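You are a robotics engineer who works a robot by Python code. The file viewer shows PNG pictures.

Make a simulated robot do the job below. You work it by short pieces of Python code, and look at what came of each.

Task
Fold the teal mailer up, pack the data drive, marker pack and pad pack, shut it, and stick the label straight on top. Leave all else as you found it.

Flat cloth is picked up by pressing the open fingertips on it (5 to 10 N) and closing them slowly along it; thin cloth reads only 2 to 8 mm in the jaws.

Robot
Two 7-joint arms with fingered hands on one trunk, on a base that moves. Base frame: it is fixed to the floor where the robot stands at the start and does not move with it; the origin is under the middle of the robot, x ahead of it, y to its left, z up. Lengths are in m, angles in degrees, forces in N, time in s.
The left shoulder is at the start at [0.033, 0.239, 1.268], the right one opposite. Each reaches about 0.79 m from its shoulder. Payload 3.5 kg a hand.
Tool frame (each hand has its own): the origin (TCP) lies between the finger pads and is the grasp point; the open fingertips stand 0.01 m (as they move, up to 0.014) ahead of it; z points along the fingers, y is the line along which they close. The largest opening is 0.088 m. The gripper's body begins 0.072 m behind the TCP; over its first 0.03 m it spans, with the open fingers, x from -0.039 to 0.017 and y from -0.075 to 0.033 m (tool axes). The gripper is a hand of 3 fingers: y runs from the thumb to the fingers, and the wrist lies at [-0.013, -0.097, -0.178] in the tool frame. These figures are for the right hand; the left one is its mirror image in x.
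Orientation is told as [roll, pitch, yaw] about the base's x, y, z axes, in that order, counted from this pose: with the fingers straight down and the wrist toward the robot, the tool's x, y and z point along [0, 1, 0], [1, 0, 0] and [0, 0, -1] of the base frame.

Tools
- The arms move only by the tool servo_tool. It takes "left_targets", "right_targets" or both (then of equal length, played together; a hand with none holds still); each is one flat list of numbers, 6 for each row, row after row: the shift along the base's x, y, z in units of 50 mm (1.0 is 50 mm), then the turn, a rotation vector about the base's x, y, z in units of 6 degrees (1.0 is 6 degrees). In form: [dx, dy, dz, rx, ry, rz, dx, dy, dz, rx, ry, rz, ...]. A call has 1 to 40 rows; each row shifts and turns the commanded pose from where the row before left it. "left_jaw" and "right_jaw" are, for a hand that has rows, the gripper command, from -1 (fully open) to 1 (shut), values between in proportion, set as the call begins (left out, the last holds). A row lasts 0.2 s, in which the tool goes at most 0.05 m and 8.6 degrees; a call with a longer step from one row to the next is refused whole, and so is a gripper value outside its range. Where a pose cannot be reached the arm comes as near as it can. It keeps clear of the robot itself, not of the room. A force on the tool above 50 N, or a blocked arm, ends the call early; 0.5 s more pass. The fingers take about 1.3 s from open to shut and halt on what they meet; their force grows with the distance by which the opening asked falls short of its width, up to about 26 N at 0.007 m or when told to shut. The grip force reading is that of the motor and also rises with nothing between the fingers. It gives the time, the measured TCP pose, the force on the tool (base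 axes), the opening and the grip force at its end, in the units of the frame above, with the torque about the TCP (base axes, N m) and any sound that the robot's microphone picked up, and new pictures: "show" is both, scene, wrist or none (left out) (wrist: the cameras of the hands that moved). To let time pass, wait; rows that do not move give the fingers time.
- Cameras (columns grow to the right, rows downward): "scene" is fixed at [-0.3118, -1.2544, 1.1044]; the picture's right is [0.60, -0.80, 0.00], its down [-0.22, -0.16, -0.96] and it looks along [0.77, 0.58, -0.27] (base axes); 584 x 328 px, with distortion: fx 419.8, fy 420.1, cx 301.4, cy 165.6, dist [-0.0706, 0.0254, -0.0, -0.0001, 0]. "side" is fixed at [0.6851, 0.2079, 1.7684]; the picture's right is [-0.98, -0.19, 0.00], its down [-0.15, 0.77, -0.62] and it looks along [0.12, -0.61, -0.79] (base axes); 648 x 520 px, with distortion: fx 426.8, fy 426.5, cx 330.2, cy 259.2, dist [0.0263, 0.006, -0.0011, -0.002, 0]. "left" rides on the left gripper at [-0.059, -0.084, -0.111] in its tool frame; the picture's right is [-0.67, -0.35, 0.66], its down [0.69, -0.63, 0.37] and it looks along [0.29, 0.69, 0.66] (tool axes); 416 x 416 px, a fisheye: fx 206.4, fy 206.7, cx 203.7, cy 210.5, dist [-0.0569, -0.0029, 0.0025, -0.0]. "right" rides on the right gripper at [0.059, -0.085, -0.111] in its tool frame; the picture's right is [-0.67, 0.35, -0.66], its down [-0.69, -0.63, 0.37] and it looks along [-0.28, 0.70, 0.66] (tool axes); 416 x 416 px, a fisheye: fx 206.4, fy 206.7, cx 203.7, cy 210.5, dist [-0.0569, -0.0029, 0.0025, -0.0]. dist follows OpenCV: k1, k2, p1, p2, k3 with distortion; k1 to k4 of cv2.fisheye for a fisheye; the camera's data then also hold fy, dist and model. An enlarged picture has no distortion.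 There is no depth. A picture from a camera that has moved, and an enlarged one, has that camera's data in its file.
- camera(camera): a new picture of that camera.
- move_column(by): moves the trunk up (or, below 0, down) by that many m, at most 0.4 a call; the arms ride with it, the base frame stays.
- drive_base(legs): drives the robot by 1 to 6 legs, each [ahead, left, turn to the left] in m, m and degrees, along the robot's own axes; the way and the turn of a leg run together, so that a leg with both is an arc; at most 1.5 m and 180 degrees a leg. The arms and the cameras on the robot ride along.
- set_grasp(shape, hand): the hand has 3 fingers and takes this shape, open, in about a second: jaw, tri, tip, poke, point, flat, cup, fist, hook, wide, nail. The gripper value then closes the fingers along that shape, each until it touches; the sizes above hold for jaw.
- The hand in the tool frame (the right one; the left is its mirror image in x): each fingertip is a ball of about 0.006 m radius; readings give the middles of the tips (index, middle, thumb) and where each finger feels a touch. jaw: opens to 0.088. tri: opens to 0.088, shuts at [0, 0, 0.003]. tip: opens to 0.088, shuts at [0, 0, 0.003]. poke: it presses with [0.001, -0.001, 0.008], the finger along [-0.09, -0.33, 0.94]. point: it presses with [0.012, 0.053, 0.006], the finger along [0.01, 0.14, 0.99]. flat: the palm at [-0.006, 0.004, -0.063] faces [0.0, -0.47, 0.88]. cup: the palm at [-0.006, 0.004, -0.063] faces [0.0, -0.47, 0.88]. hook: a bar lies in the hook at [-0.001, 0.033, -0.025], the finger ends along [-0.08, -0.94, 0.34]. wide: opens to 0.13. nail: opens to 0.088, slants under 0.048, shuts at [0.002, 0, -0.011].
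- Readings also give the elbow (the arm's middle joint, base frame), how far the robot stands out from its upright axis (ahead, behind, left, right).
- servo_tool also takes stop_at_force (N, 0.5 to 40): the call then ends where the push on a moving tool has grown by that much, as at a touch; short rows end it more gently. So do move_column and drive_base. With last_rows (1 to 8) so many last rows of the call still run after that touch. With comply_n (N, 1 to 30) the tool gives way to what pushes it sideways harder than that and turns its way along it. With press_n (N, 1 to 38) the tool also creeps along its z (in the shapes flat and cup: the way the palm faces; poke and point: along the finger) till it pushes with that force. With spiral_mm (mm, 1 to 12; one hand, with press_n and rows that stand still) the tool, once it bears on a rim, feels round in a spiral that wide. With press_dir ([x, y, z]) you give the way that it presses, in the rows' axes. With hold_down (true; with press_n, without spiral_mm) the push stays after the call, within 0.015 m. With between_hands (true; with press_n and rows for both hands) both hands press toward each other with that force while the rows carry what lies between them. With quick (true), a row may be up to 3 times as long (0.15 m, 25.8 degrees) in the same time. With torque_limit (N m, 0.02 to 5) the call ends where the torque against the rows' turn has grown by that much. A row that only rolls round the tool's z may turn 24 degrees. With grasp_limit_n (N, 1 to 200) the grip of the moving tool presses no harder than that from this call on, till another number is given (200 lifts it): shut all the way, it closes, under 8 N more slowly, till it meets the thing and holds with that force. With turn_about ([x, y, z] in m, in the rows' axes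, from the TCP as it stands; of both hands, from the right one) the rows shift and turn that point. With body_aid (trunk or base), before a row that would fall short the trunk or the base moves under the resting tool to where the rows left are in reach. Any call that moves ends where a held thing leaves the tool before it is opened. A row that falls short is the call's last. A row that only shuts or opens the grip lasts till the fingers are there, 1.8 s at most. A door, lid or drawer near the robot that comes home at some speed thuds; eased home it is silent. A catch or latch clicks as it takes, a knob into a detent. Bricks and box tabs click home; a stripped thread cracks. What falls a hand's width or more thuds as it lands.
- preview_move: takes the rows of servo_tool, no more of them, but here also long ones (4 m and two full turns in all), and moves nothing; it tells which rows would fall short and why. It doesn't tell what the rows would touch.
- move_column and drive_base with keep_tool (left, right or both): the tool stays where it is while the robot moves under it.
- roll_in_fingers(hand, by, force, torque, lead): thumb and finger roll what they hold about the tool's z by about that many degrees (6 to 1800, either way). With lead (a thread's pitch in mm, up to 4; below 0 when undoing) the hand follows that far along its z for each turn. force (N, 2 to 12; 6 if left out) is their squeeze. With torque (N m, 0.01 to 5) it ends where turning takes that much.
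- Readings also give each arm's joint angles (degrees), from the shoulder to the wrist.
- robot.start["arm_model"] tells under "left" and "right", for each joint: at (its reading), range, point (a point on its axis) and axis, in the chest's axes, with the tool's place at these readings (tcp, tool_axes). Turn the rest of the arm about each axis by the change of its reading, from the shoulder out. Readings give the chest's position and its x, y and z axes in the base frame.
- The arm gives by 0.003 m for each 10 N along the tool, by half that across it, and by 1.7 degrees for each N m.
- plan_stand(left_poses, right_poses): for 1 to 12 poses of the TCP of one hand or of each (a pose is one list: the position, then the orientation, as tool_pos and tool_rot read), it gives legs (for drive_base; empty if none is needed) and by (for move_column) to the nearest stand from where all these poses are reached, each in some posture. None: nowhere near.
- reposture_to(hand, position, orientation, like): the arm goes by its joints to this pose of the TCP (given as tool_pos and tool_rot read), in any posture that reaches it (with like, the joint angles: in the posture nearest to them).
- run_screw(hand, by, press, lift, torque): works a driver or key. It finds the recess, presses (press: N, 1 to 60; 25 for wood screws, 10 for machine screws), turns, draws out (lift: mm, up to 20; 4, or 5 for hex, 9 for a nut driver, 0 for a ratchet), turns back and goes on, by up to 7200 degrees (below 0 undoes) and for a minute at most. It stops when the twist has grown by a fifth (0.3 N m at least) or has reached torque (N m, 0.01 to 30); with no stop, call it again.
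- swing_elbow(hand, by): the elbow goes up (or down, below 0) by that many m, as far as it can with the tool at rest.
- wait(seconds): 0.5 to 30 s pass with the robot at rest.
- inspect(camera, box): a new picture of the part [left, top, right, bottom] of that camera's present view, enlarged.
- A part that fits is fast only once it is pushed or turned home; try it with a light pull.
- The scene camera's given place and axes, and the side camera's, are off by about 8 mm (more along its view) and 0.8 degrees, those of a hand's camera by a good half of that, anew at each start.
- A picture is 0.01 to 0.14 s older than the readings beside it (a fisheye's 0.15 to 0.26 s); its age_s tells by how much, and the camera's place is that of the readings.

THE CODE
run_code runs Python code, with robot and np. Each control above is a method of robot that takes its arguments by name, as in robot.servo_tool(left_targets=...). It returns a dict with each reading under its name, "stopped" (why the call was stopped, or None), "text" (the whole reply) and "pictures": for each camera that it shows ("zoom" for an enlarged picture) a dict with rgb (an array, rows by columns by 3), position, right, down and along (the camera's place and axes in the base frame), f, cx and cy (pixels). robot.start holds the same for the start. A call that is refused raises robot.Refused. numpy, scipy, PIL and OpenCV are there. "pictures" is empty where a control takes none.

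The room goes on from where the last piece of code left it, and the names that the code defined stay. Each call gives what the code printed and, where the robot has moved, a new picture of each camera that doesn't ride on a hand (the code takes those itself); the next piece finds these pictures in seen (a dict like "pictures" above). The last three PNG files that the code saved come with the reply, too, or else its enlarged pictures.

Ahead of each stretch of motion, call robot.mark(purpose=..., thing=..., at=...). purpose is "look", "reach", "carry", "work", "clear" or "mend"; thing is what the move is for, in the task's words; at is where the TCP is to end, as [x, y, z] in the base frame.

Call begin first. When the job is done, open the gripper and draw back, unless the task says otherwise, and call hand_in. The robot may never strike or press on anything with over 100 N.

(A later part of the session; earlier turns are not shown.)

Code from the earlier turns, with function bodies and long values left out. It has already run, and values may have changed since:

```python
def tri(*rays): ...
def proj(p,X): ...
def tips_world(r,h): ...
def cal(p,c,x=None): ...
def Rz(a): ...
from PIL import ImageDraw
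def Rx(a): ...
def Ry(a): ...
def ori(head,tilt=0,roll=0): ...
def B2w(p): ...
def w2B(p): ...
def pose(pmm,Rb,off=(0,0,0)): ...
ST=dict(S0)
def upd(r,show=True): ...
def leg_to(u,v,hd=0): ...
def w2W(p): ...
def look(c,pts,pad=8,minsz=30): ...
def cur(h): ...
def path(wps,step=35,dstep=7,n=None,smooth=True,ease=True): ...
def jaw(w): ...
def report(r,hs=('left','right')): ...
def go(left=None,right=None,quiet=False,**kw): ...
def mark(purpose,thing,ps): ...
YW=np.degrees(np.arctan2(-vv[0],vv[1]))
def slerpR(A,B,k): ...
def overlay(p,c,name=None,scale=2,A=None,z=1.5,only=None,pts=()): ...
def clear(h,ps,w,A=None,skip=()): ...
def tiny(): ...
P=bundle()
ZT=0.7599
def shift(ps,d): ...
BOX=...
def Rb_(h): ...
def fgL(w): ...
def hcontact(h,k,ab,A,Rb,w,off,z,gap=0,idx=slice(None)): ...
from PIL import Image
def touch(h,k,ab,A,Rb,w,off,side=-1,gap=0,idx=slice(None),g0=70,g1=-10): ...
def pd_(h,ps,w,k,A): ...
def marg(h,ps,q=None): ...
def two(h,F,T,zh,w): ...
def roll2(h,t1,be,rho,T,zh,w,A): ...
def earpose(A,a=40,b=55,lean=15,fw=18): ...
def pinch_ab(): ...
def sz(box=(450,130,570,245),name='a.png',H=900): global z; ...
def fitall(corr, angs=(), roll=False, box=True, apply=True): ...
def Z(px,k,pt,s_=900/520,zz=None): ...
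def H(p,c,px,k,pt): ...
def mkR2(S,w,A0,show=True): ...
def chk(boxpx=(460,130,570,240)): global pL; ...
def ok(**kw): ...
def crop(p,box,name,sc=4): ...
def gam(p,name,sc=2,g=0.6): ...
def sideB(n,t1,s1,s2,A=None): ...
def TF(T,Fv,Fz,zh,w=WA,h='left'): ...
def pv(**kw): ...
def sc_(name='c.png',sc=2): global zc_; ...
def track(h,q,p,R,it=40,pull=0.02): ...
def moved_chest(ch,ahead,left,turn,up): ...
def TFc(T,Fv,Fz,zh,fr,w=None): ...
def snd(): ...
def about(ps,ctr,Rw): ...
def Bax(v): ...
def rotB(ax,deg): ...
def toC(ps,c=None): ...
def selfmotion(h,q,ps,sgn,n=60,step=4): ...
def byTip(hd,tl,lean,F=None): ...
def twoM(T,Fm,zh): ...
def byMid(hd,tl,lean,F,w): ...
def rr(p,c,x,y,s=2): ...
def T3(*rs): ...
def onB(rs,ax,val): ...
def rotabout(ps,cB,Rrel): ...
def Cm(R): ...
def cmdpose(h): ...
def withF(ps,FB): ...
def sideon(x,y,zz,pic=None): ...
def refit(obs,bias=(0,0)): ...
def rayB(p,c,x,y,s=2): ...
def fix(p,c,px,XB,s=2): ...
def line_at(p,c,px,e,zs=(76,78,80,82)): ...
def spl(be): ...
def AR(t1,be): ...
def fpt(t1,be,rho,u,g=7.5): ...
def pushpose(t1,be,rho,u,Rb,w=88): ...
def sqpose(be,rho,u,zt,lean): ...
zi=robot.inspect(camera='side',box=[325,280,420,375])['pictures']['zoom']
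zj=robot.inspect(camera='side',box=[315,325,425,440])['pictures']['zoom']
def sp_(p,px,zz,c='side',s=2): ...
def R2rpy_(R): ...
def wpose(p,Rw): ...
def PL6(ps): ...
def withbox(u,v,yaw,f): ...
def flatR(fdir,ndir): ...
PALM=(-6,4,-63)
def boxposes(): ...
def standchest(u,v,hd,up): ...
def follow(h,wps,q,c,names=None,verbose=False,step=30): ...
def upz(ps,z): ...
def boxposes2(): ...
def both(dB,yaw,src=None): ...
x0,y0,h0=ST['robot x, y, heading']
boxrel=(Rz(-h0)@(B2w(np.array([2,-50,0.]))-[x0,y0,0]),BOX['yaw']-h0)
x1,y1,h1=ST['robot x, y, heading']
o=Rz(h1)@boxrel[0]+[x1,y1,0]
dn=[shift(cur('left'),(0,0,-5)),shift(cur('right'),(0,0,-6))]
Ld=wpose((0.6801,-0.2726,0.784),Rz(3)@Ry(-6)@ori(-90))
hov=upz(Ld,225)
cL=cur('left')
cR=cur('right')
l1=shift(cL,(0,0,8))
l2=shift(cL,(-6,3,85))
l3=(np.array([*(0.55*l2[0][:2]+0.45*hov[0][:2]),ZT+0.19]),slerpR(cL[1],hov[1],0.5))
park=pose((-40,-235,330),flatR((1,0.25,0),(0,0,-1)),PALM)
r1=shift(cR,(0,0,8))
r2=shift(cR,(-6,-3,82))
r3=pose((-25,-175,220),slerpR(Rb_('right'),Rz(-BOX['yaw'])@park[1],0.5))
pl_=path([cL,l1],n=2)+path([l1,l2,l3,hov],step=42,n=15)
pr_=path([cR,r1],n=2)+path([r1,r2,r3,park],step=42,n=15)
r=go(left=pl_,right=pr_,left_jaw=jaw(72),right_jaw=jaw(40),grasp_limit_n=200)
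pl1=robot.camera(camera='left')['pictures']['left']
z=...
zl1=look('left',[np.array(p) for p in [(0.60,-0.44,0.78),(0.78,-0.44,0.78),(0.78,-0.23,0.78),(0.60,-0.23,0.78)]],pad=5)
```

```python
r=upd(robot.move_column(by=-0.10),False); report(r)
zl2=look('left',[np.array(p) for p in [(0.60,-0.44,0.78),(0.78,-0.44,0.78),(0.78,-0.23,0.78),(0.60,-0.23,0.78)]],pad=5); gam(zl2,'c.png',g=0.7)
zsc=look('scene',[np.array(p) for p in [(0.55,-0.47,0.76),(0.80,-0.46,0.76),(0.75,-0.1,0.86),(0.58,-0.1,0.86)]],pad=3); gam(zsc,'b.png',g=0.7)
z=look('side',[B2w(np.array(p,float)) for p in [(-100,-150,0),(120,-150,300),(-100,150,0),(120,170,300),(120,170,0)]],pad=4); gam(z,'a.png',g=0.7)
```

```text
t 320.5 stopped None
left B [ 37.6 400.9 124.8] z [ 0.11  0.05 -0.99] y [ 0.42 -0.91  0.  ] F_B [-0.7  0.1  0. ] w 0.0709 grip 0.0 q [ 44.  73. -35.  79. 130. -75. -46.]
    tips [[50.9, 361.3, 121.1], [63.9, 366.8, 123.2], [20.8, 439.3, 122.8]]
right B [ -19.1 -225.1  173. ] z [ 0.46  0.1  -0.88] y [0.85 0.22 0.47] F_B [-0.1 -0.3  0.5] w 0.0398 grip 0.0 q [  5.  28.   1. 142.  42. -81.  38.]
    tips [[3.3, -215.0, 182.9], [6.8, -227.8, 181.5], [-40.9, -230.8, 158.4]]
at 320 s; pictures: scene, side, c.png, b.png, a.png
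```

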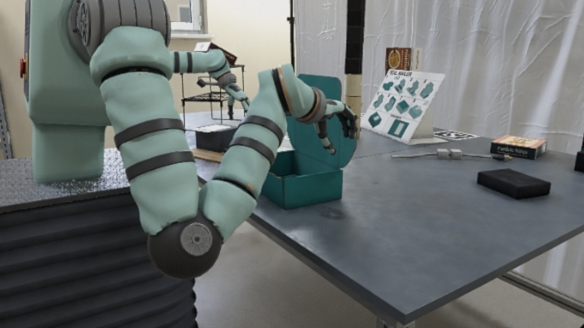

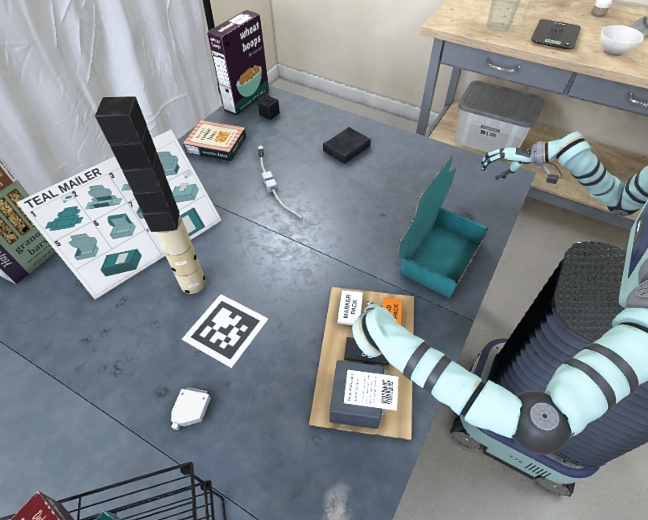

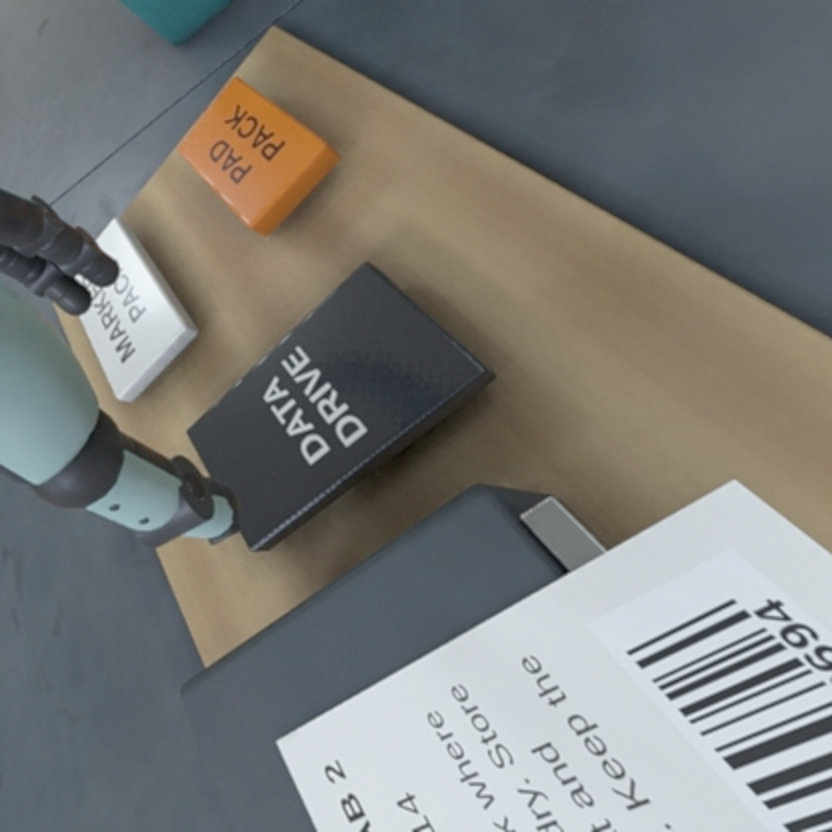

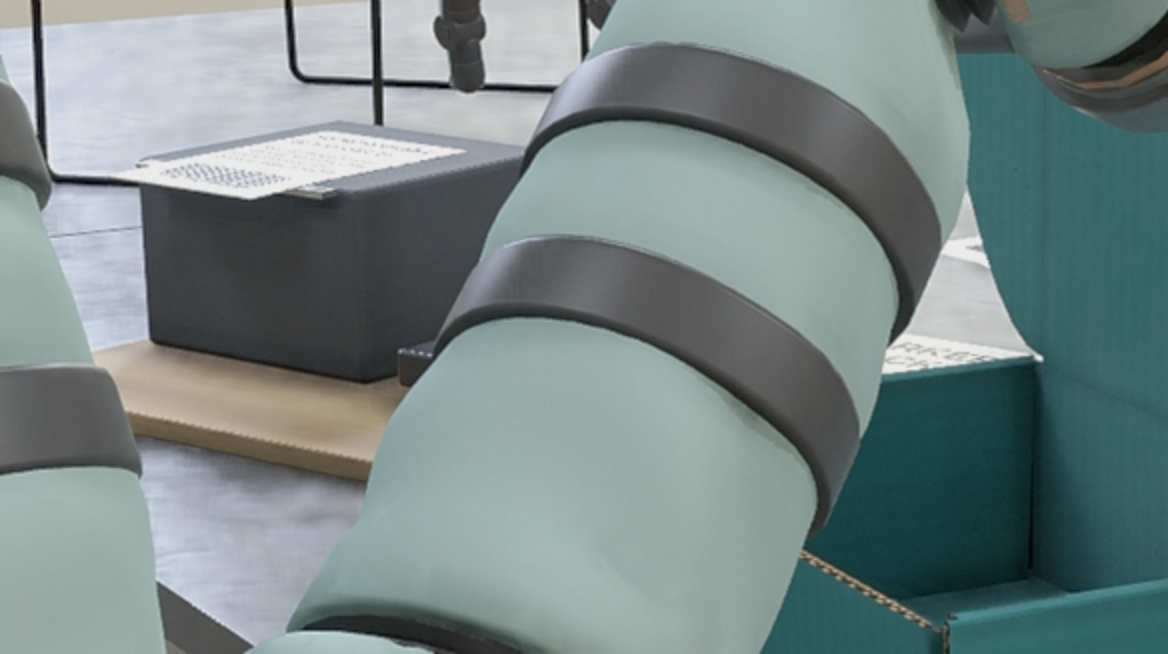

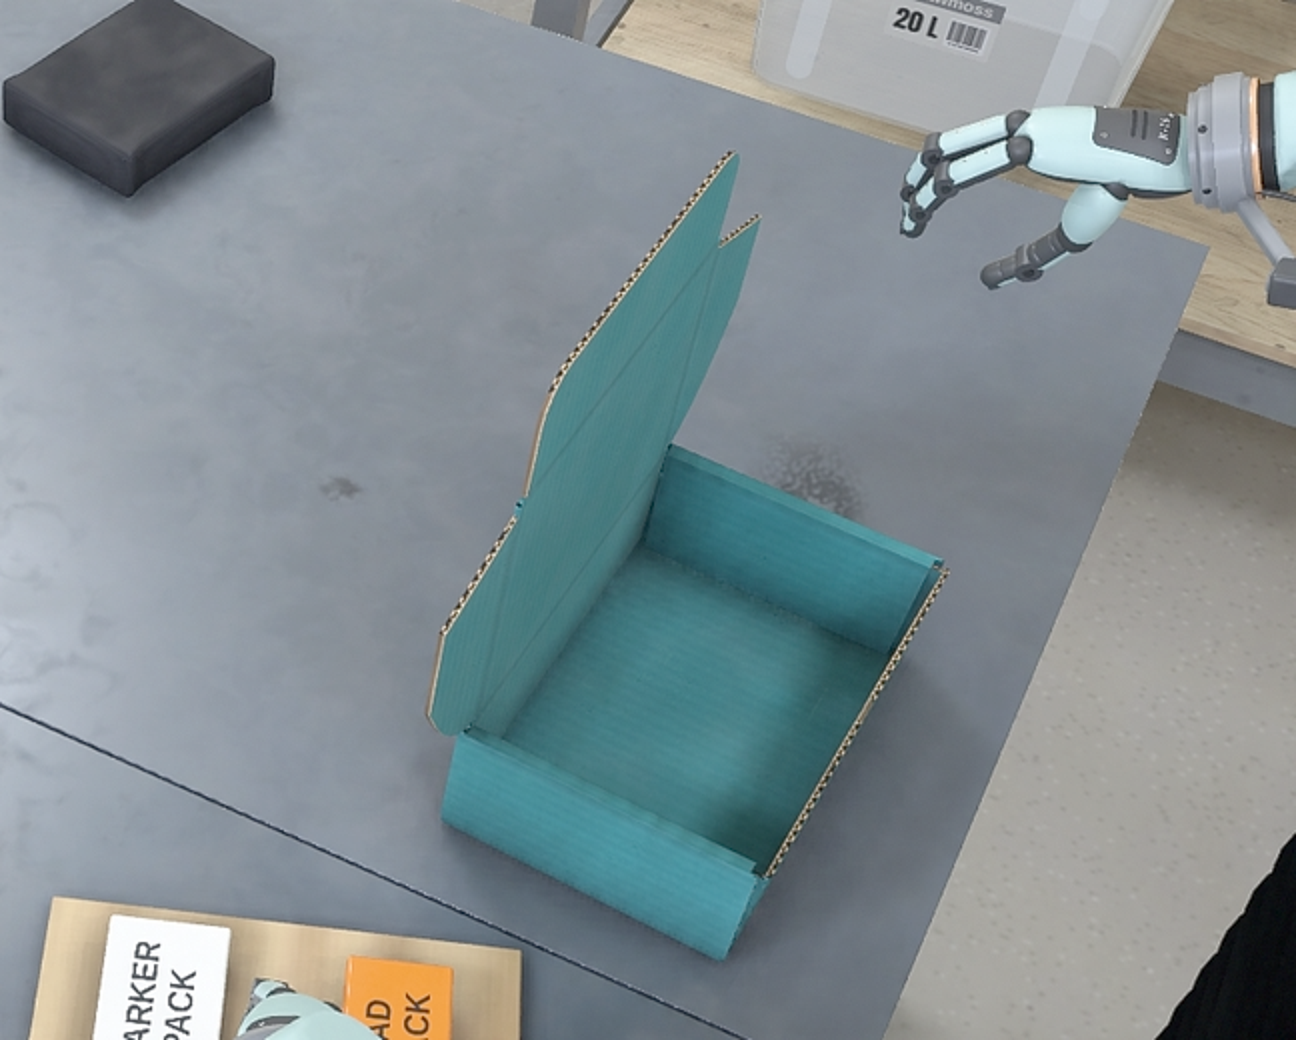

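```python
OB={'drive':dict(FR=[(366,624),(196,430),(188,431)],NR=[(842,682),(387,270),(367,262)],NL=[(828,910),(517,381),(491,371)],FL=[(339,851),(276,545),(252,548)]),
'marker':dict(FR=[(313,111),(31,266),None],NR=[(544,134),(91,201),(115,217)],NL=[(507,484),(192,321),(194,328)],FL=[(264,459),(111,390),(121,394)]),
'pad':dict(FR=[(771,188),(166,133),(178,148)],NR=[(972,210),(229,64),(235,76)],NL=[(957,489),(343,149),(333,148)],FL=[(748,466),(262,225),(252,224)])}
IT={}
for k,cs in OB.items():
    for mode in('all','hand'):
        C={}
        for n,(a,b,c) in cs.items():
            rs=([rr(zi,'side',*a)] if mode=='all' or c is None else [])+[rr(zl1,'left',*b)]+([rr(zl2,'left',*c)] if c else [])
            C[n],e=tri(*rs)
        M=np.mean(list(C.values()),0); ex=(C['FR']+C['FL']-C['NR']-C['NL'])/2; ey=(C['FL']+C['NL']-C['FR']-C['NR'])/2
        print(k,mode,M.round(4),'sx',round(np.linalg.norm(ex)*1e3,1),'sy',round(np.linalg.norm(ey)*1e3,1),'yaw',np.degrees(np.arctan2(ex[1],ex[0])).round(1),(np.degrees(np.arctan2(ey[1],ey[0]))-90).round(1),'z',[round(c[2],4) for c in C.values()],'e',round(e*1e3,1))
        if mode=='all': IT[k]=M
for n,(a,b,c) in dict(NR=[(904,466),(741,488),(735,480)],FR=[(444,406),(348,709),(276,742)]).items():
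    print('label',n,tri(rr(zj,'side',*a),rr(zl1,'left',*b),rr(zl2,'left',*c))[0].round(4),tri(rr(zl1,'left',*b),rr(zl2,'left',*c))[0].round(4))
print('board NR',tri(rr(zi,'side',1103,178),rr(zl1,'left',262,4),rr(zl2,'left',274,25))[0].round(4))
for k,px,top in [('drive',(337,873),(339,851)),('marker',(264,476),(264,459)),('pad',(746,495),(748,466))]:
    X=sp_(zi,top,IT[k][2]); o,d=rr(zi,'side',*px); t=(X[1]-o[1])/d[1]; print(k,'thick',round((X[2]-(o+d*t)[2])*1e3,1))
def s2(x,y,zz):
    o,d=rayB(z,'side',x,y,2); return (o+d*(zz-o[2])/d[2]).round(1)
obs=[(s2(442,821,2),(78,119.5)),(s2(725,961,2),(-78,119.5)),(s2(669,444,78),(77,-118)),(s2(943,561,78),(-78,-118))]
print([o[0] for o in obs]); refit(obs,bias=(0,1))
```

```text
drive all [ 0.6794 -0.2795  0.7788] sx 112.5 sy 57.4 yaw 2.7 2.8 z [np.float64(0.78), np.float64(0.7801), np.float64(0.7766), np.float64(0.7785)] e 1.7
drive hand [ 0.6758 -0.2755  0.7919] sx 108.2 sy 54.9 yaw 2.0 2.7 z [np.float64(0.792), np.float64(0.7948), np.float64(0.7909), np.float64(0.79)] e 0.5
marker all [ 0.741  -0.3984  0.7787] sx 59.5 sy 96.1 yaw 0.7 2.8 z [np.float64(0.7784), np.float64(0.7863), np.float64(0.7736), np.float64(0.7767)] e 3.8
marker hand [ 0.737  -0.3938  0.7865] sx 60.2 sy 97.3 yaw -3.0 4.8 z [np.float64(0.7784), np.float64(0.7951), np.float64(0.7831), np.float64(0.7893)] e 1.0
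pad all [ 0.628  -0.3996  0.789 ] sx 48.8 sy 73.9 yaw 0.0 3.2 z [np.float64(0.7909), np.float64(0.7966), np.float64(0.7834), np.float64(0.7852)] e 3.8
pad hand [ 0.6256 -0.3935  0.798 ] sx 46.9 sy 77.3 yaw 7.7 3.9 z [np.float64(0.7982), np.float64(0.7989), np.float64(0.7898), np.float64(0.8052)] e 0.7
label NR [ 0.6011 -0.1982  0.8348] [ 0.6017 -0.1963  0.8932]
label FR [ 0.7191 -0.1919  0.8385] [ 0.7153 -0.1921  0.8452]
board NR [ 0.5724 -0.4653  0.7747]
drive thick 11.7
marker thick 8.2
pad thick 13.7
[array([ 81.5, 125.1,   2. ]), array([-74.1, 127.4,   2. ]), array([  74. , -110.6,   78. ]), array([ -79.5, -107.4,   78. ])]
shift [0.7 8.9] turn -1.32 res [[0.1, -0.4], [0.4, -1.7], [-1.0, 1.3], [0.5, 0.9]]
at 320 s; pictures: none, as the robot has not moved
```

```python
print('drive NL top',tri(rr(zsc,'scene',399,349),rr(zi,'side',828,910)),'bottom',tri(rr(zsc,'scene',399,386),rr(zi,'side',824,935)))
print('label NR',tri(rr(zsc,'scene',250,200),rr(zj,'side',904,466)),'NL',tri(rr(zsc,'scene',107,175),rr(zj,'side',890,774)),'FR',tri(rr(zsc,'scene',467,151),rr(zj,'side',444,406)))
print('disp NR bottom',sp_(zsc,(365,382),0.7689,'scene').round(4))
for p,nm,b,l1,l2 in [(zl1,'zl1',(262,4),(741,488),(348,709)),(zl2,'zl2',(274,25),(735,480),(276,742))]:
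    print(nm,'board',(sp_(p,b,0.7691,'left')-P['bNR']).round(4),'lNR',(sp_(p,l1,0.8447,'left')-P['lNR']).round(4),'lFR',(sp_(p,l2,0.8455,'left')-P['lFR']).round(4))
for k,zz in [('drive',0.792),('marker',0.789),('pad',0.795)]:
    for i,(p,c) in enumerate([(zi,'side'),(zl1,'left'),(zl2,'left')]):
        C=[sp_(p,v[i],zz,c) for v in OB[k].values() if v[i]]
        if len(C)==4: print(k,c,np.mean(C,0).round(4),round(np.linalg.norm(C[1]+C[2]-C[0]-C[3])*500,1),round(np.linalg.norm(C[2]+C[3]-C[0]-C[1])*500,1))
```

```text
drive NL top (array([ 0.6241, -0.2473,  0.7913]), np.float64(0.0002002191012379931)) bottom (array([ 0.6234, -0.2474,  0.7776]), np.float64(2.4491699322005774e-05))
label NR (array([ 0.6034, -0.1943,  0.8437]), np.float64(0.00026164718770154533)) NL (array([ 0.6001, -0.1171,  0.8444]), np.float64(0.0001557252416963241)) FR (array([ 0.7186, -0.1881,  0.8452]), np.float64(0.0002566020573477487))
disp NR bottom [ 0.6441 -0.206   0.7689]
zl1 board [-0.004  -0.0035  0.    ] lNR [-0.0028 -0.004  -0.    ] lFR [-0.0033 -0.0036 -0.    ]
zl2 board [-0.0059 -0.0046  0.    ] lNR [-0.0037 -0.0043 -0.    ] lFR [-0.0033 -0.0044 -0.    ]
drive side [ 0.6801 -0.2721  0.792 ] 110.0 56.9
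drive left [ 0.676  -0.2753  0.792 ] 107.5 55.6
drive left [ 0.675 -0.276  0.792] 107.8 56.0
marker side [ 0.7412 -0.3902  0.789 ] 58.2 100.6
marker left [ 0.7361 -0.3923  0.789 ] 56.9 97.8
pad side [ 0.6309 -0.3949  0.795 ] 49.4 78.9
pad left [ 0.6268 -0.3955  0.795 ] 46.8 78.9
pad left [ 0.6257 -0.3967  0.795 ] 47.4 79.5
at 320 s; pictures: none, as the robot has not moved
```

```python
tl=tips_world(ST,'left'); tr=tips_world(ST,'right')
pl2=robot.camera(camera='left')['pictures']['left']
zt=look('left',list(tl),pad=14)
im=Image.fromarray(np.clip(255*(zt['rgb']/255.)**0.55,0,255).astype(np.uint8)).resize((832,832),Image.BICUBIC); d=ImageDraw.Draw(im); q=cal(zt,'left')
for X in tl:
    x,y=(proj(q,X)[0]+.5)*2-.5; rad=0.006/np.linalg.norm(X-q['position'])*q['f']*2; d.ellipse([x-rad,y-rad,x+rad,y+rad],outline=(255,0,0))
im.save('a.png'); print(q['f']*2/np.linalg.norm(tl[0]-q['position'])/1000,'px/mm', np.round(q['right'],2),np.round(q['down'],2))
zt2=look('side',list(tr),pad=8)
im=Image.fromarray(np.clip(255*(zt2['rgb']/255.)**0.55,0,255).astype(np.uint8)); d=ImageDraw.Draw(im); q=cal(zt2,'side')
for X in tr:
    x,y=proj(q,X)[0]; rad=0.006/np.linalg.norm(X-q['position'])*q['f']; d.ellipse([x-rad,y-rad,x+rad,y+rad],outline=(255,0,0))
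im.save('b.png'); print(q['f']/np.linalg.norm(tr[0]-q['position'])/1000,'px/mm')
```

```text
7.416292668949768 px/mm [-0.61  0.31 -0.73] [ 0.69  0.67 -0.28]
5.018403112779698 px/mm
at 320 s; pictures: a.png, b.png
```

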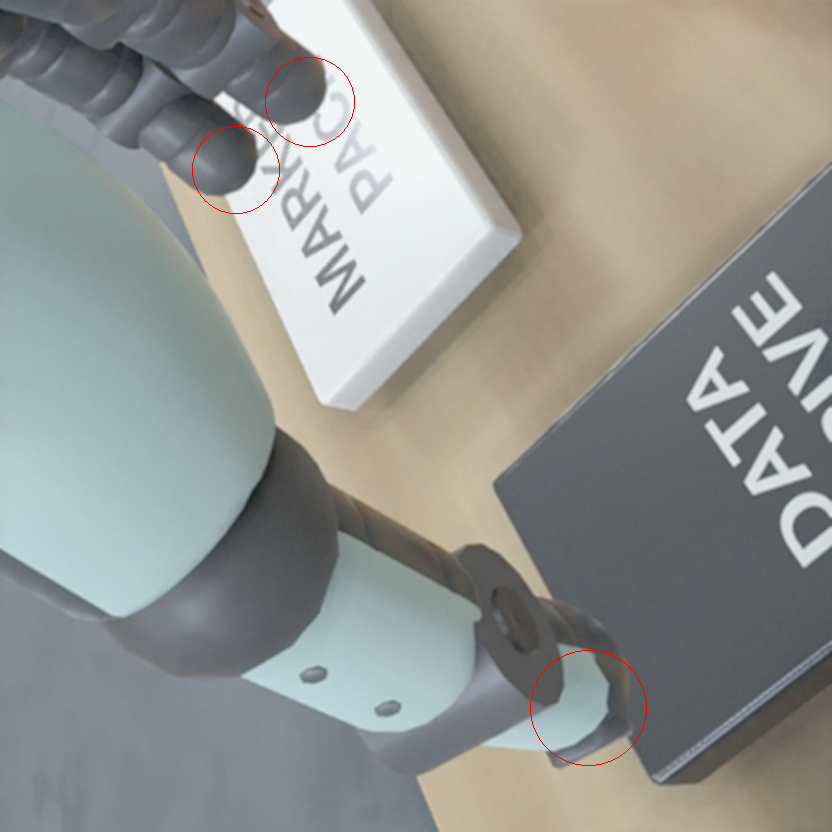

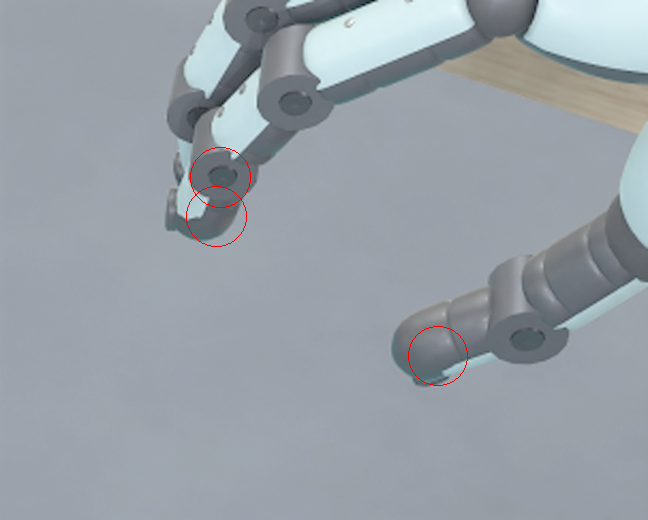

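```python
Rd=Rz(2.8)@Ry(-6)@ori(-90,-3)
Ld=wpose((0.6765,-0.2725,0.787),Rd)
pl_=path([cur('left'),upz(Ld,85),Ld],step=28)
print(len(pl_),ok(left=pl_))
mark('reach','data drive',Ld)
r=go(left=pl_,left_jaw=jaw(72))
zt=look('left',[np.array(p) for p in [(0.62,-0.31,0.79),(0.74,-0.31,0.79),(0.74,-0.21,0.8),(0.62,-0.21,0.8)]],pad=6); gam(zt,'a.png',g=0.6)
if r['stopped'] is None and abs(np.array(ST['left_force'])).max()<3:
    r=go(left=[cur('left')],left_jaw=1,grasp_limit_n=16)
```

```text
6 True
t 322.0 stopped None
left B [ 27.9 392.   25.5] z [ 0.07  0.09 -0.99] y [ 0.44 -0.9  -0.05] F_B [-0.3 -0.1  1. ] w 0.0709 grip 0.0 q [ 40.  63. -37.  71. 122. -70. -53.]
    tips [[42.0, 352.9, 19.8], [54.9, 358.7, 21.7], [10.2, 430.1, 25.5]]
right B [ -14.3 -232.7  170.4] z [ 0.46  0.11 -0.88] y [0.85 0.24 0.47] F_B [-0.8  0.3 -0.6] w 0.0398 grip 0.0 q [  5.  28.   1. 142.  42. -81.  38.]
    tips [[7.9, -222.0, 180.2], [11.7, -234.8, 178.8], [-35.9, -238.9, 155.9]]
   | left joints allow a turn about the tool's z of: [190.0, -210.0]
t 323.4 stopped None
left B [ 27.8 392.1  25.7] z [ 0.07  0.09 -0.99] y [ 0.44 -0.9  -0.05] F_B [-0.   0.6  1. ] w 0.0522 grip 16.2 q [ 40.  63. -37.  71. 121. -70. -53.]
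    tips [[37.2, 362.3, 20.6], [51.7, 367.6, 22.3], [13.7, 422.6, 24.2]]
right B [ -14.4 -232.7  170.3] z [ 0.46  0.11 -0.88] y [0.85 0.24 0.47] F_B [-0.4  0.2 -0.1] w 0.0398 grip 0.1 q [  5.  28.   1. 142.  42. -81.  38.]
    tips [[7.8, -222.0, 180.1], [11.6, -234.7, 178.7], [-36.1, -238.8, 155.8]]
   | left_mean force: [0.27, -0.1, -0.05]
   | left_touch: [[-0.0047, 0.0295, 0.0035], [0.0103, 0.0286, 0.0035], [0.0005, -0.0289, 0.0017]]
   | right_mean force: [0.02, 0.02, 0.02]
   | left joints allow a turn about the tool's z of: [190.0, -210.0]
at 323 s; pictures: scene, side, a.png
```

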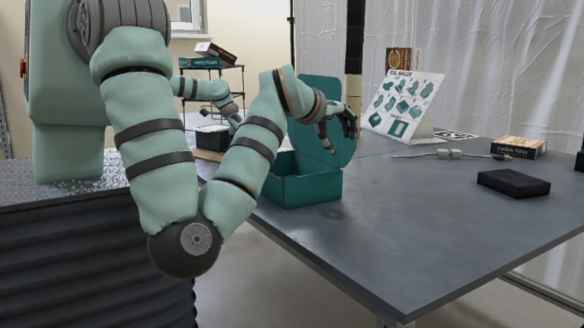

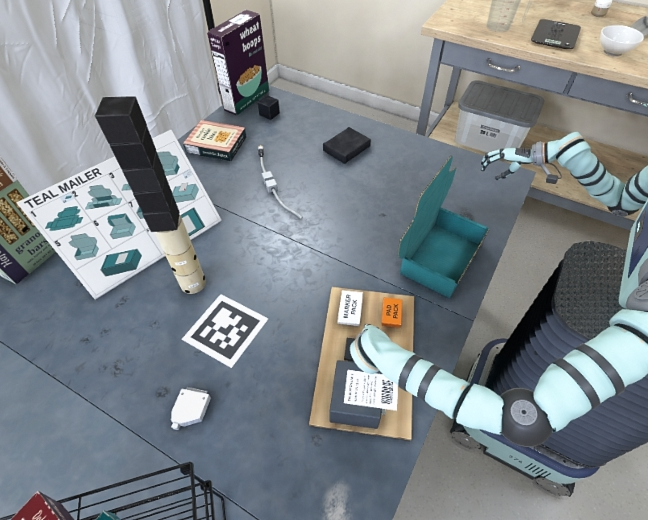

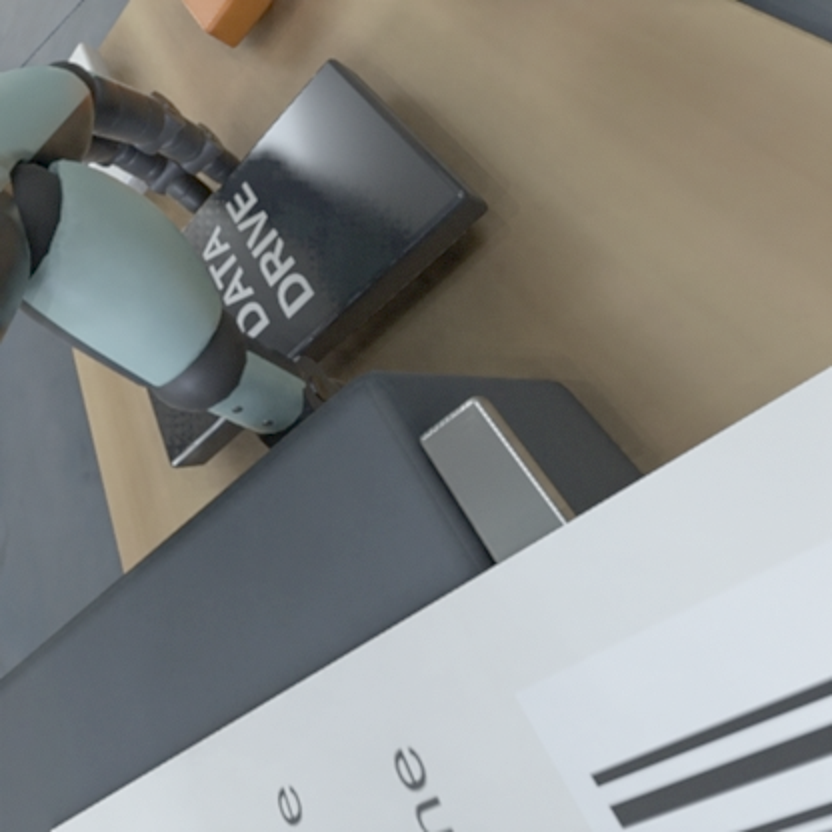

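```python
c0=cur('left'); Rt=Rz(BOX['yaw']+90-2.8)@c0[1]
def Bp(p,R): return (B2w(np.array(p,float)),R)
PLd=Bp((-1,36,15),Rt)
w1=(c0[0]+[0,-0.002,0.03],c0[1]); w2=(c0[0]+[-0.012,-0.03,0.075],slerpR(c0[1],Rt,0.08)); w3=Bp((0,190,118),slerpR(c0[1],Rt,0.65)); w4=Bp((-1,45,104),Rt); w5=Bp((-1,36,70),Rt); w6=Bp((-1,36,22),Rt)
pl_=path([c0,w1,w2,w3,w4,w5,w6],step=38,dstep=7)
print(len(pl_),ok(left=pl_+[PLd]))
def boxcorners(ps,c0,C): return np.array([w2B(ps[0]+ps[1]@(c0[1].T@(x-c0[0]))) for x in C])
Cd=[np.array([0.678,-0.2722,0.7776])+Rz(2.8)@np.array([a*0.055,b*0.029,0]) for a in(-1,1) for b in(-1,1)]
for p in pl_[4::1]:
    K=boxcorners(p,c0,Cd); print(w2B(p[0]).round(0),'drive u',K[:,0].min().round(),K[:,0].max().round(),'v',K[:,1].min().round(),K[:,1].max().round(),'z',K[:,2].min().round(),list(clear('left',p,54).items())[0])
```

```text
17 True
[ 23. 322. 109.] drive u -38.0 83.0 v 265.0 380.0 z 101.0 ('table', (98, 12))
[ 18. 295. 113.] drive u -42.0 76.0 v 235.0 355.0 z 105.0 ('dustL', (86, 17))
[ 12. 264. 115.] drive u -46.0 67.0 v 203.0 326.0 z 107.0 ('dustL', (62, 17))
[  5. 232. 117.] drive u -49.0 58.0 v 170.0 294.0 z 109.0 ('dustL', (40, 17))
[  1. 199. 118.] drive u -49.0 49.0 v 137.0 261.0 z 110.0 ('dustL', (28, 28))
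[ -1. 163. 118.] drive u -47.0 43.0 v 102.0 225.0 z 110.0 ('dustL', (23, 28))
[ -2. 123. 116.] drive u -44.0 38.0 v 63.0 183.0 z 108.0 ('dustL', (23, 28))
[ -2.  86. 113.] drive u -39.0 34.0 v 27.0 144.0 z 105.0 ('lid', (23, 28))
[ -1.  58. 108.] drive u -34.0 30.0 v 1.0 114.0 z 100.0 ('lid', (23, 28))
[ -1.  43. 101.] drive u -31.0 27.0 v -12.0 98.0 z 93.0 ('lid', (24, 28))
[-1. 36. 72.] drive u -31.0 27.0 v -19.0 91.0 z 64.0 ('lid', (24, 28))
[-1. 36. 47.] drive u -31.0 27.0 v -19.0 91.0 z 39.0 ('back', (25, 28))
[-1. 36. 22.] drive u -31.0 27.0 v -19.0 91.0 z 14.0 ('base', (8, 12))
at 323 s; pictures: scene, side
```

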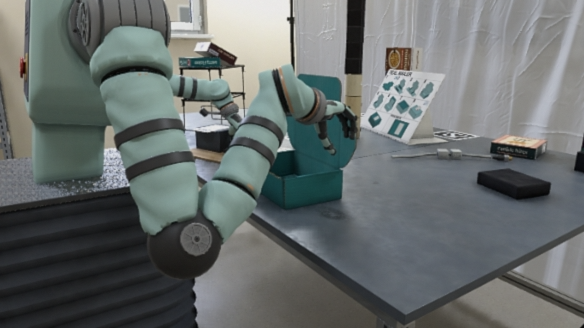

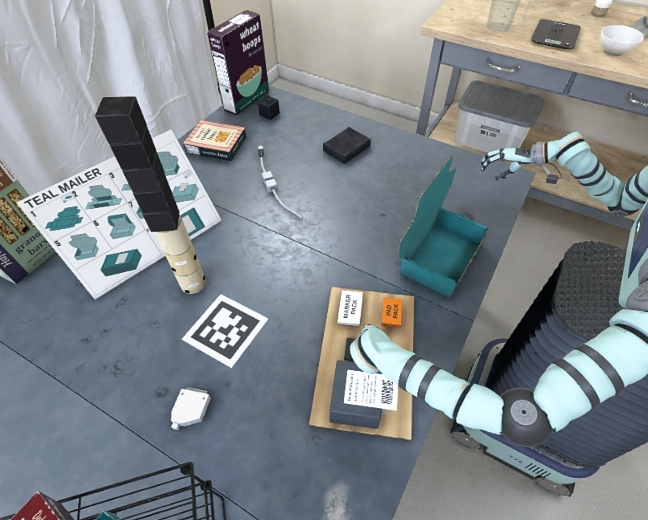

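```python
mark('carry','data drive',PLd)
r=go(left=pl_,quiet=True); print(r['stopped'],w2B(cur('left')[0]).round(1),ST['left_force'],ST['left_width'])
if r['stopped'] is None and ST['left_width']>0.045:
    r=go(left=path([cur('left'),Bp((-1,36,13.5),Rt)],n=2),stop_at_force=3)
zt=look('left',[B2w(np.array(p,float)) for p in [(-76,-110,3),(76,-110,3),(76,110,3),(-76,110,3)]],pad=0); gam(zt,'b.png',g=0.55)
z=look('side',[B2w(np.array(p,float)) for p in [(-100,-130,0),(100,-130,100),(-100,130,0),(100,130,100),(100,130,0)]],pad=4); gam(z,'a.png',g=0.6,sc=1)
```

```text
None [-1.8 35.5 22.1] [-0.2, 0.8, -0.5] 0.0517
t 329.2 stopped stopped in row 2 (left hand): the force on the tool changed by as much as was asked; the commanded pose now lies on the row's line, as far along as the tool got
left B [ 0.6 37.1 15.6] z [-0.05  0.1  -0.99] y [ 1.    0.01 -0.05] F_B [ 0.3 -0.1 -2. ] w 0.0517 grip 16.0 q [  59.   28.  -69.  100.   54. -104.  108.]
    tips [[31.3, 33.3, 10.5], [32.3, 46.2, 11.2], [-33.3, 37.1, 14.0]]
right B [ -14.  -234.8  169.6] z [ 0.46  0.12 -0.88] y [0.85 0.24 0.47] F_B [ 1.1  0.4 -0.2] w 0.0398 grip 0.0 q [  5.  28.   1. 142.  42. -81.  38.]
    tips [[8.1, -224.1, 179.4], [12.0, -236.8, 178.0], [-35.7, -240.9, 155.1]]
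   | left_touch: [[-0.0047, 0.0279, 0.0039], [0.0096, 0.0281, 0.0034], [0.0, -0.0301, 0.0025]]
   | left joints allow a turn about the tool's z of: [160.0, -50.0]
   | stopped in row 2 (left hand): the force on the tool changed by as much as was asked; the commanded pose now lies on the row's line, as far along as the tool got
at 329 s; pictures: scene, side, b.png, a.png
```

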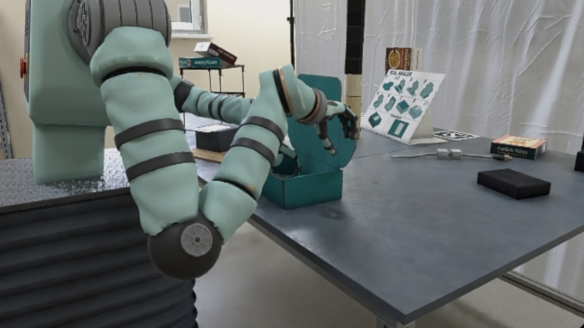

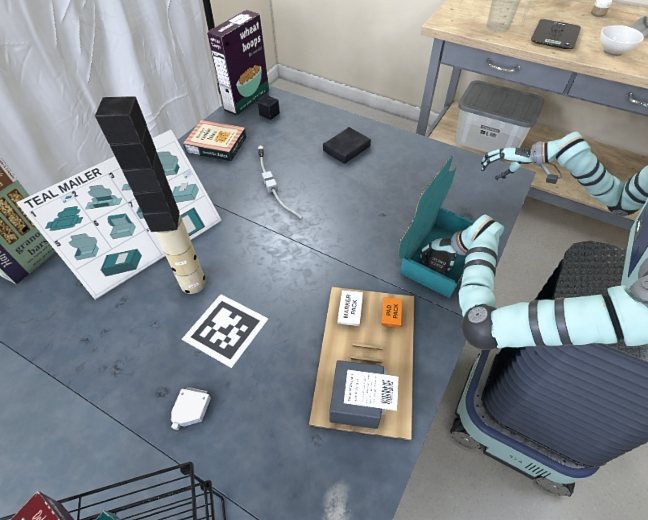

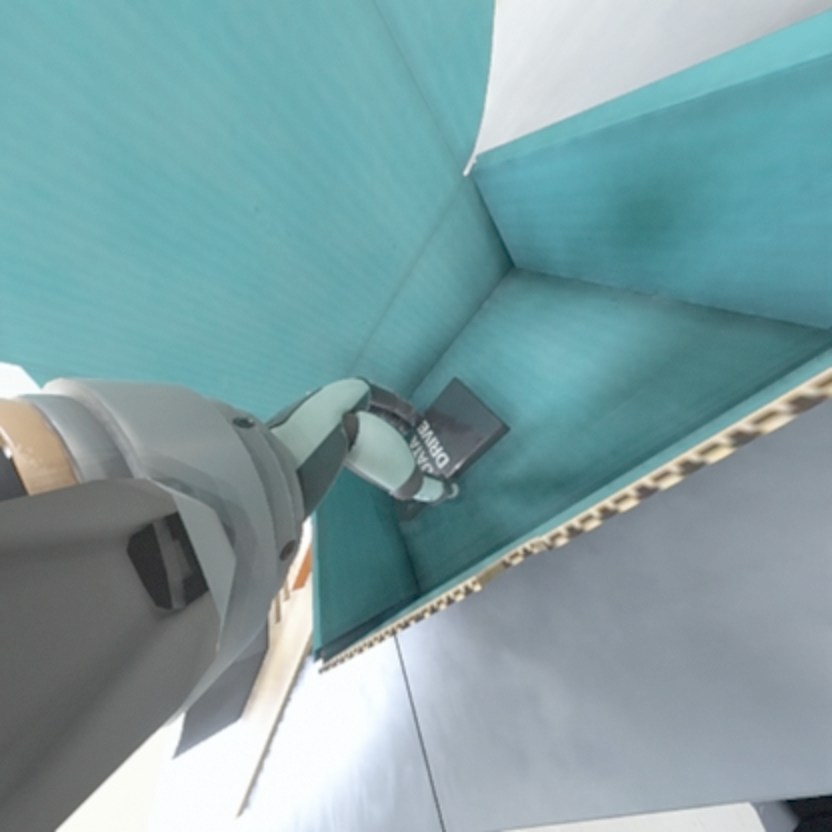

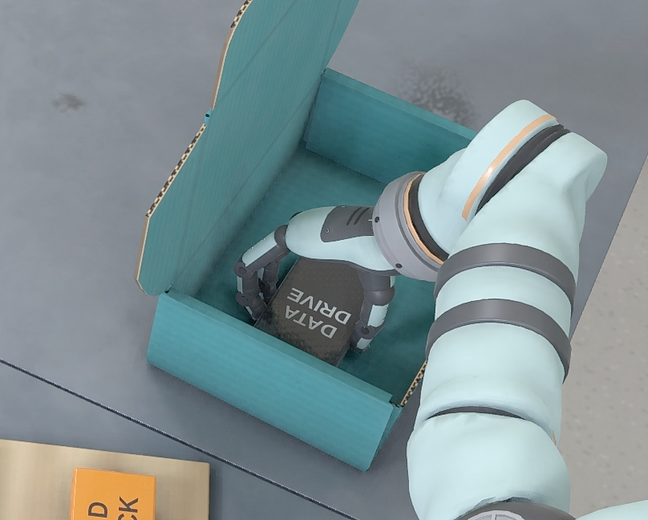

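```python
c0=cur('left')
Rm=Rz(3.3)@Rx(4)@ori(0,0)
Lm=wpose((0.7387,-0.3915,0.7858),Rm)
a=shift(c0,(0,0,3)); b=shift(c0,(0,2,80)); c_=Bp((0,150,112),slerpR(c0[1],Rm,0.3)); d_=Bp((60,245,105),slerpR(c0[1],Rm,0.7)); e_=upz(Lm,75)
pl_=path([c0,a],n=1)+path([a,b,c_,d_,e_],step=42)
print(len(pl_),ok(left=pl_+[Lm]),min(list(clear('left',p,76,skip=('base',)).values())[0][0] for p in pl_[2:]),w2B(Lm[0]).round())
mark('reach','marker pack',Lm)
r=go(left=pl_,left_jaw=jaw(76))
zt=look('left',[np.array(p) for p in [(0.69,-0.45,0.785),(0.79,-0.45,0.785),(0.79,-0.33,0.785),(0.69,-0.33,0.785)]+list(tips_world(ST,'left'))],pad=6); gam(zt,'b.png',g=0.7)
z=look('side',[B2w(np.array(p,float)) for p in [(-100,-130,0),(100,-130,100),(-100,130,0),(100,130,100),(100,130,0)]],pad=4); gam(z,'a.png',g=0.6,sc=1)
```

```text
14 True 5 [130. 307.  26.]
t 332.6 stopped None
left B [125.7 306.7  74.6] z [-0.04  0.07 -1.  ] y [ 0.9   0.44 -0.  ] F_B [ 0.8  0.4 -0.1] w 0.0767 grip 0.1 q [ 58.  50. -50.  82.  59. -88.  90.]
    tips [[167.6, 321.9, 70.6], [161.1, 334.0, 71.3], [84.5, 287.2, 72.4]]
right B [ -14.4 -232.7  171.5] z [ 0.46  0.11 -0.88] y [0.85 0.24 0.47] F_B [-0.6  0.4  0.9] w 0.0398 grip 0.0 q [  5.  28.   0. 142.  42. -81.  38.]
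    tips [[7.8, -222.0, 181.3], [11.6, -234.7, 179.9], [-36.1, -238.8, 157.0]]
   | left joints allow a turn about the tool's z of: [100.0, -80.0]
at 333 s; pictures: scene, side, b.png, a.png
```

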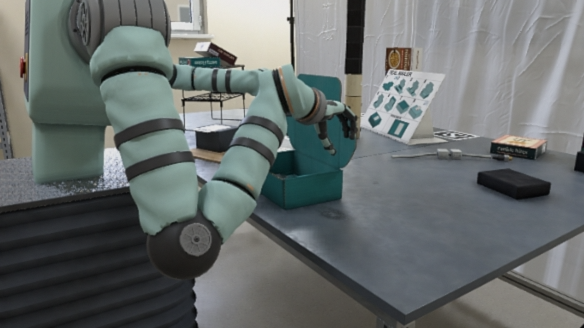

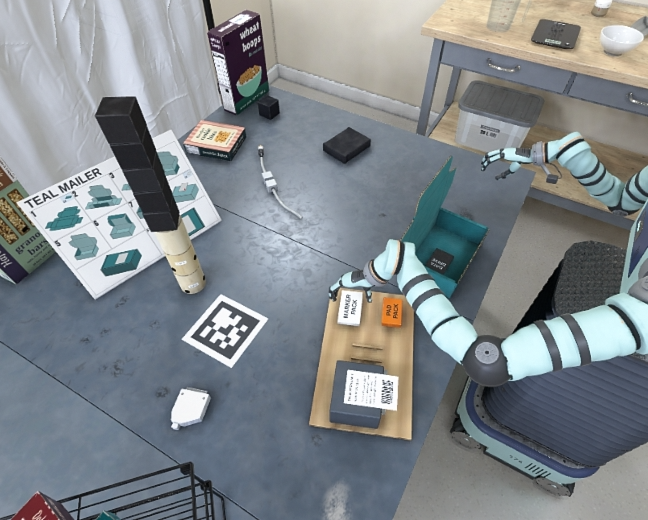

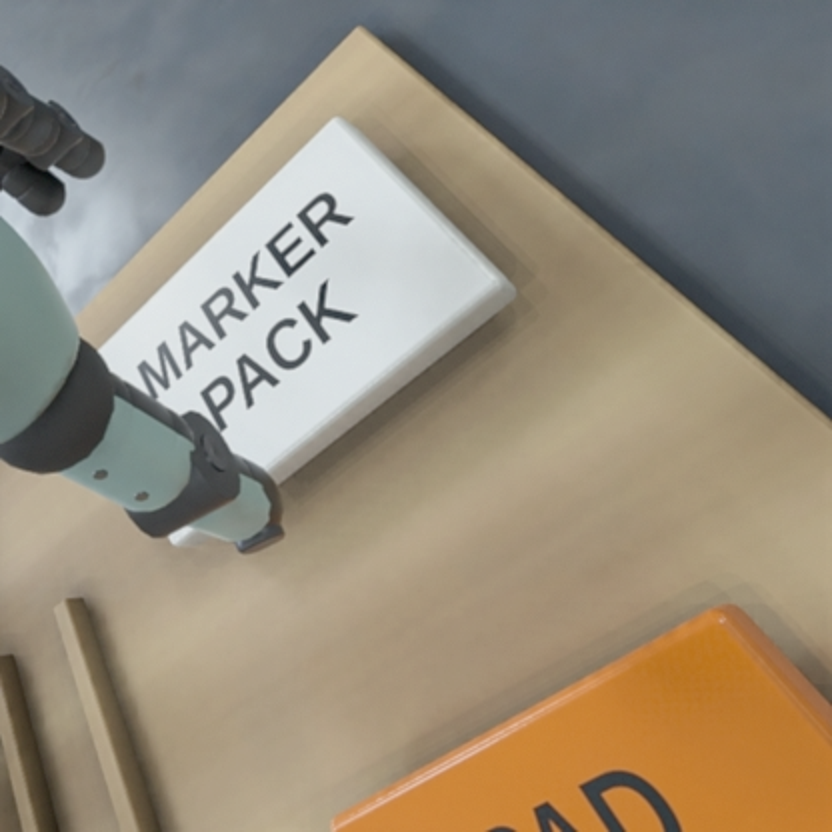

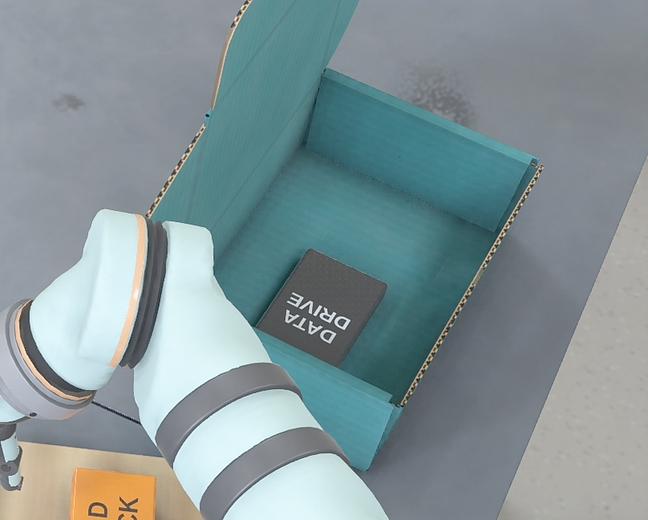

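```python
print('marker FR',tri(rr(zi,'side',313,111),rr(zt,'left',336,115)),'NR',tri(rr(zi,'side',544,134),rr(zt,'left',511,283)))
print('pad FR',tri(rr(zi,'side',771,188),rr(zt,'left',720,606)))
print('board FR',tri(rr(zi,'side',201,75),rr(zt,'left',359,25)),P['bFR'])
def s1(x,y,zz):
    o,d=rayB(z,'side',x,y,1); return (o+d*(zz-o[2])/d[2]).round(1)
print('drive in box',s1(308,248,17),s1(388,283,17),s1(338,365,17))
```

```text
marker FR (array([ 0.7728, -0.439 ,  0.7881]), np.float64(0.0001486420647551358)) NR (array([ 0.7144, -0.4432,  0.7875]), np.float64(0.0003578086822026756))
pad FR (array([ 0.6569, -0.4348,  0.7923]), np.float64(9.000793377730278e-05))
board FR (array([ 0.8049, -0.458 ,  0.7682]), np.float64(6.821670796338026e-05)) [ 0.8039 -0.457   0.7689]
drive in box [ 28.4 -16.6  17. ] [-29.  -18.3  17. ] [-29.3  62.7  17. ]
at 333 s; pictures: none, as the robot has not moved
```

```python
Lm=wpose((0.7392,-0.3925,0.7862),Rm)
pl_=path([cur('left'),Lm],step=25); assert ok(left=pl_)
mark('reach','marker pack',Lm)
r=go(left=pl_,quiet=True); print(r['stopped'],ST['left_force'])
if r['stopped'] is None and abs(np.array(ST['left_force'])).max()<3:
    r=go(left=[cur('left')],left_jaw=1,grasp_limit_n=14)
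c0=cur('left'); Rt=Rz(BOX['yaw']-3.3)@c0[1]
Cm_=[np.array([0.7395,-0.3912,0.7776])+Rz(3.3)@np.array([a*0.029,b*0.05,0]) for a in(-1,1) for b in(-1,1)]
w1=(c0[0]+[0,0,0.03],c0[1]); w2=Bp((75,285,90),slerpR(c0[1],Rt,0.25)); w3=Bp((0,195,118),slerpR(c0[1],Rt,0.75)); w4=Bp((-2,46,104),Rt); w5=Bp((-1,37,72),Rt); w6=Bp((-1,37,33),Rt)
pl_=path([c0,w1,w2,w3,w4,w5,w6],step=40,dstep=7)
print(len(pl_),ok(left=pl_))
for p in pl_[2:]:
    K=boxcorners(p,c0,Cm_); print(w2B(p[0]).round(0),'u',K[:,0].min().round(),K[:,0].max().round(),'v',K[:,1].min().round(),K[:,1].max().round(),'z',K[:,2].min().round(),list(clear('left',p,56).items())[0])
```

```text
None [0.5, -1.0, -0.8]
t 336.2 stopped None
left B [132.  305.5  26.2] z [-0.03  0.06 -1.  ] y [ 0.89  0.45 -0.  ] F_B [ 0.5 -1.3  0.3] w 0.053 grip 13.4 q [ 56.  45. -52.  74.  53. -80.  88.]
    tips [[162.4, 314.9, 23.4], [156.4, 328.2, 23.6], [101.3, 290.4, 23.5]]
right B [ -14.  -232.7  171.3] z [ 0.46  0.11 -0.88] y [0.85 0.24 0.47] F_B [ 0.6 -0.1 -0.1] w 0.0398 grip 0.0 q [  5.  28.   0. 142.  42. -81.  38.]
    tips [[8.1, -222.0, 181.1], [12.0, -234.8, 179.7], [-35.7, -238.9, 156.8]]
   | left_mean force: [0.08, 0.11, 0.19]
   | left_touch: [[-0.0048, 0.0284, 0.0025], [0.0088, 0.0279, 0.0039], [0.0004, -0.0304, 0.0036]]
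   | right_mean force: [0.06, 0.16, 0.45]
   | left joints allow a turn about the tool's z of: [90.0, -70.0]
15 True
[ 98. 294.  81.] u 51.0 142.0 v 238.0 353.0 z 73.0 ('dustL', (26, 48))
[ 70. 283.  92.] u 25.0 112.0 v 228.0 341.0 z 83.0 ('dustL', (50, 48))
[ 46. 265. 102.] u 3.0 86.0 v 211.0 323.0 z 94.0 ('dustL', (76, 35))
[ 23. 238. 111.] u -17.0 61.0 v 185.0 295.0 z 103.0 ('dustL', (55, 22))
[  6. 208. 117.] u -32.0 40.0 v 157.0 264.0 z 109.0 ('dustL', (35, 17))
[ -4. 179. 118.] u -39.0 29.0 v 128.0 234.0 z 109.0 ('dustL', (27, 17))
[ -7. 140. 117.] u -41.0 24.0 v 91.0 195.0 z 108.0 ('dustL', (30, 17))
[ -6. 101. 114.] u -39.0 24.0 v 51.0 154.0 z 105.0 ('lid', (29, 17))
[ -4.  68. 110.] u -35.0 25.0 v 19.0 121.0 z 101.0 ('lid', (27, 17))
[ -2.  48. 105.] u -32.0 26.0 v -0.0 100.0 z 96.0 ('lid', (25, 17))
[-1. 38. 84.] u -31.0 27.0 v -9.0 91.0 z 75.0 ('lid', (25, 17))
[-1. 37. 57.] u -31.0 27.0 v -11.0 89.0 z 49.0 ('lid', (25, 17))
[-1. 37. 33.] u -31.0 27.0 v -11.0 89.0 z 24.0 ('base', (21, 12))
at 336 s; pictures: scene, side
```

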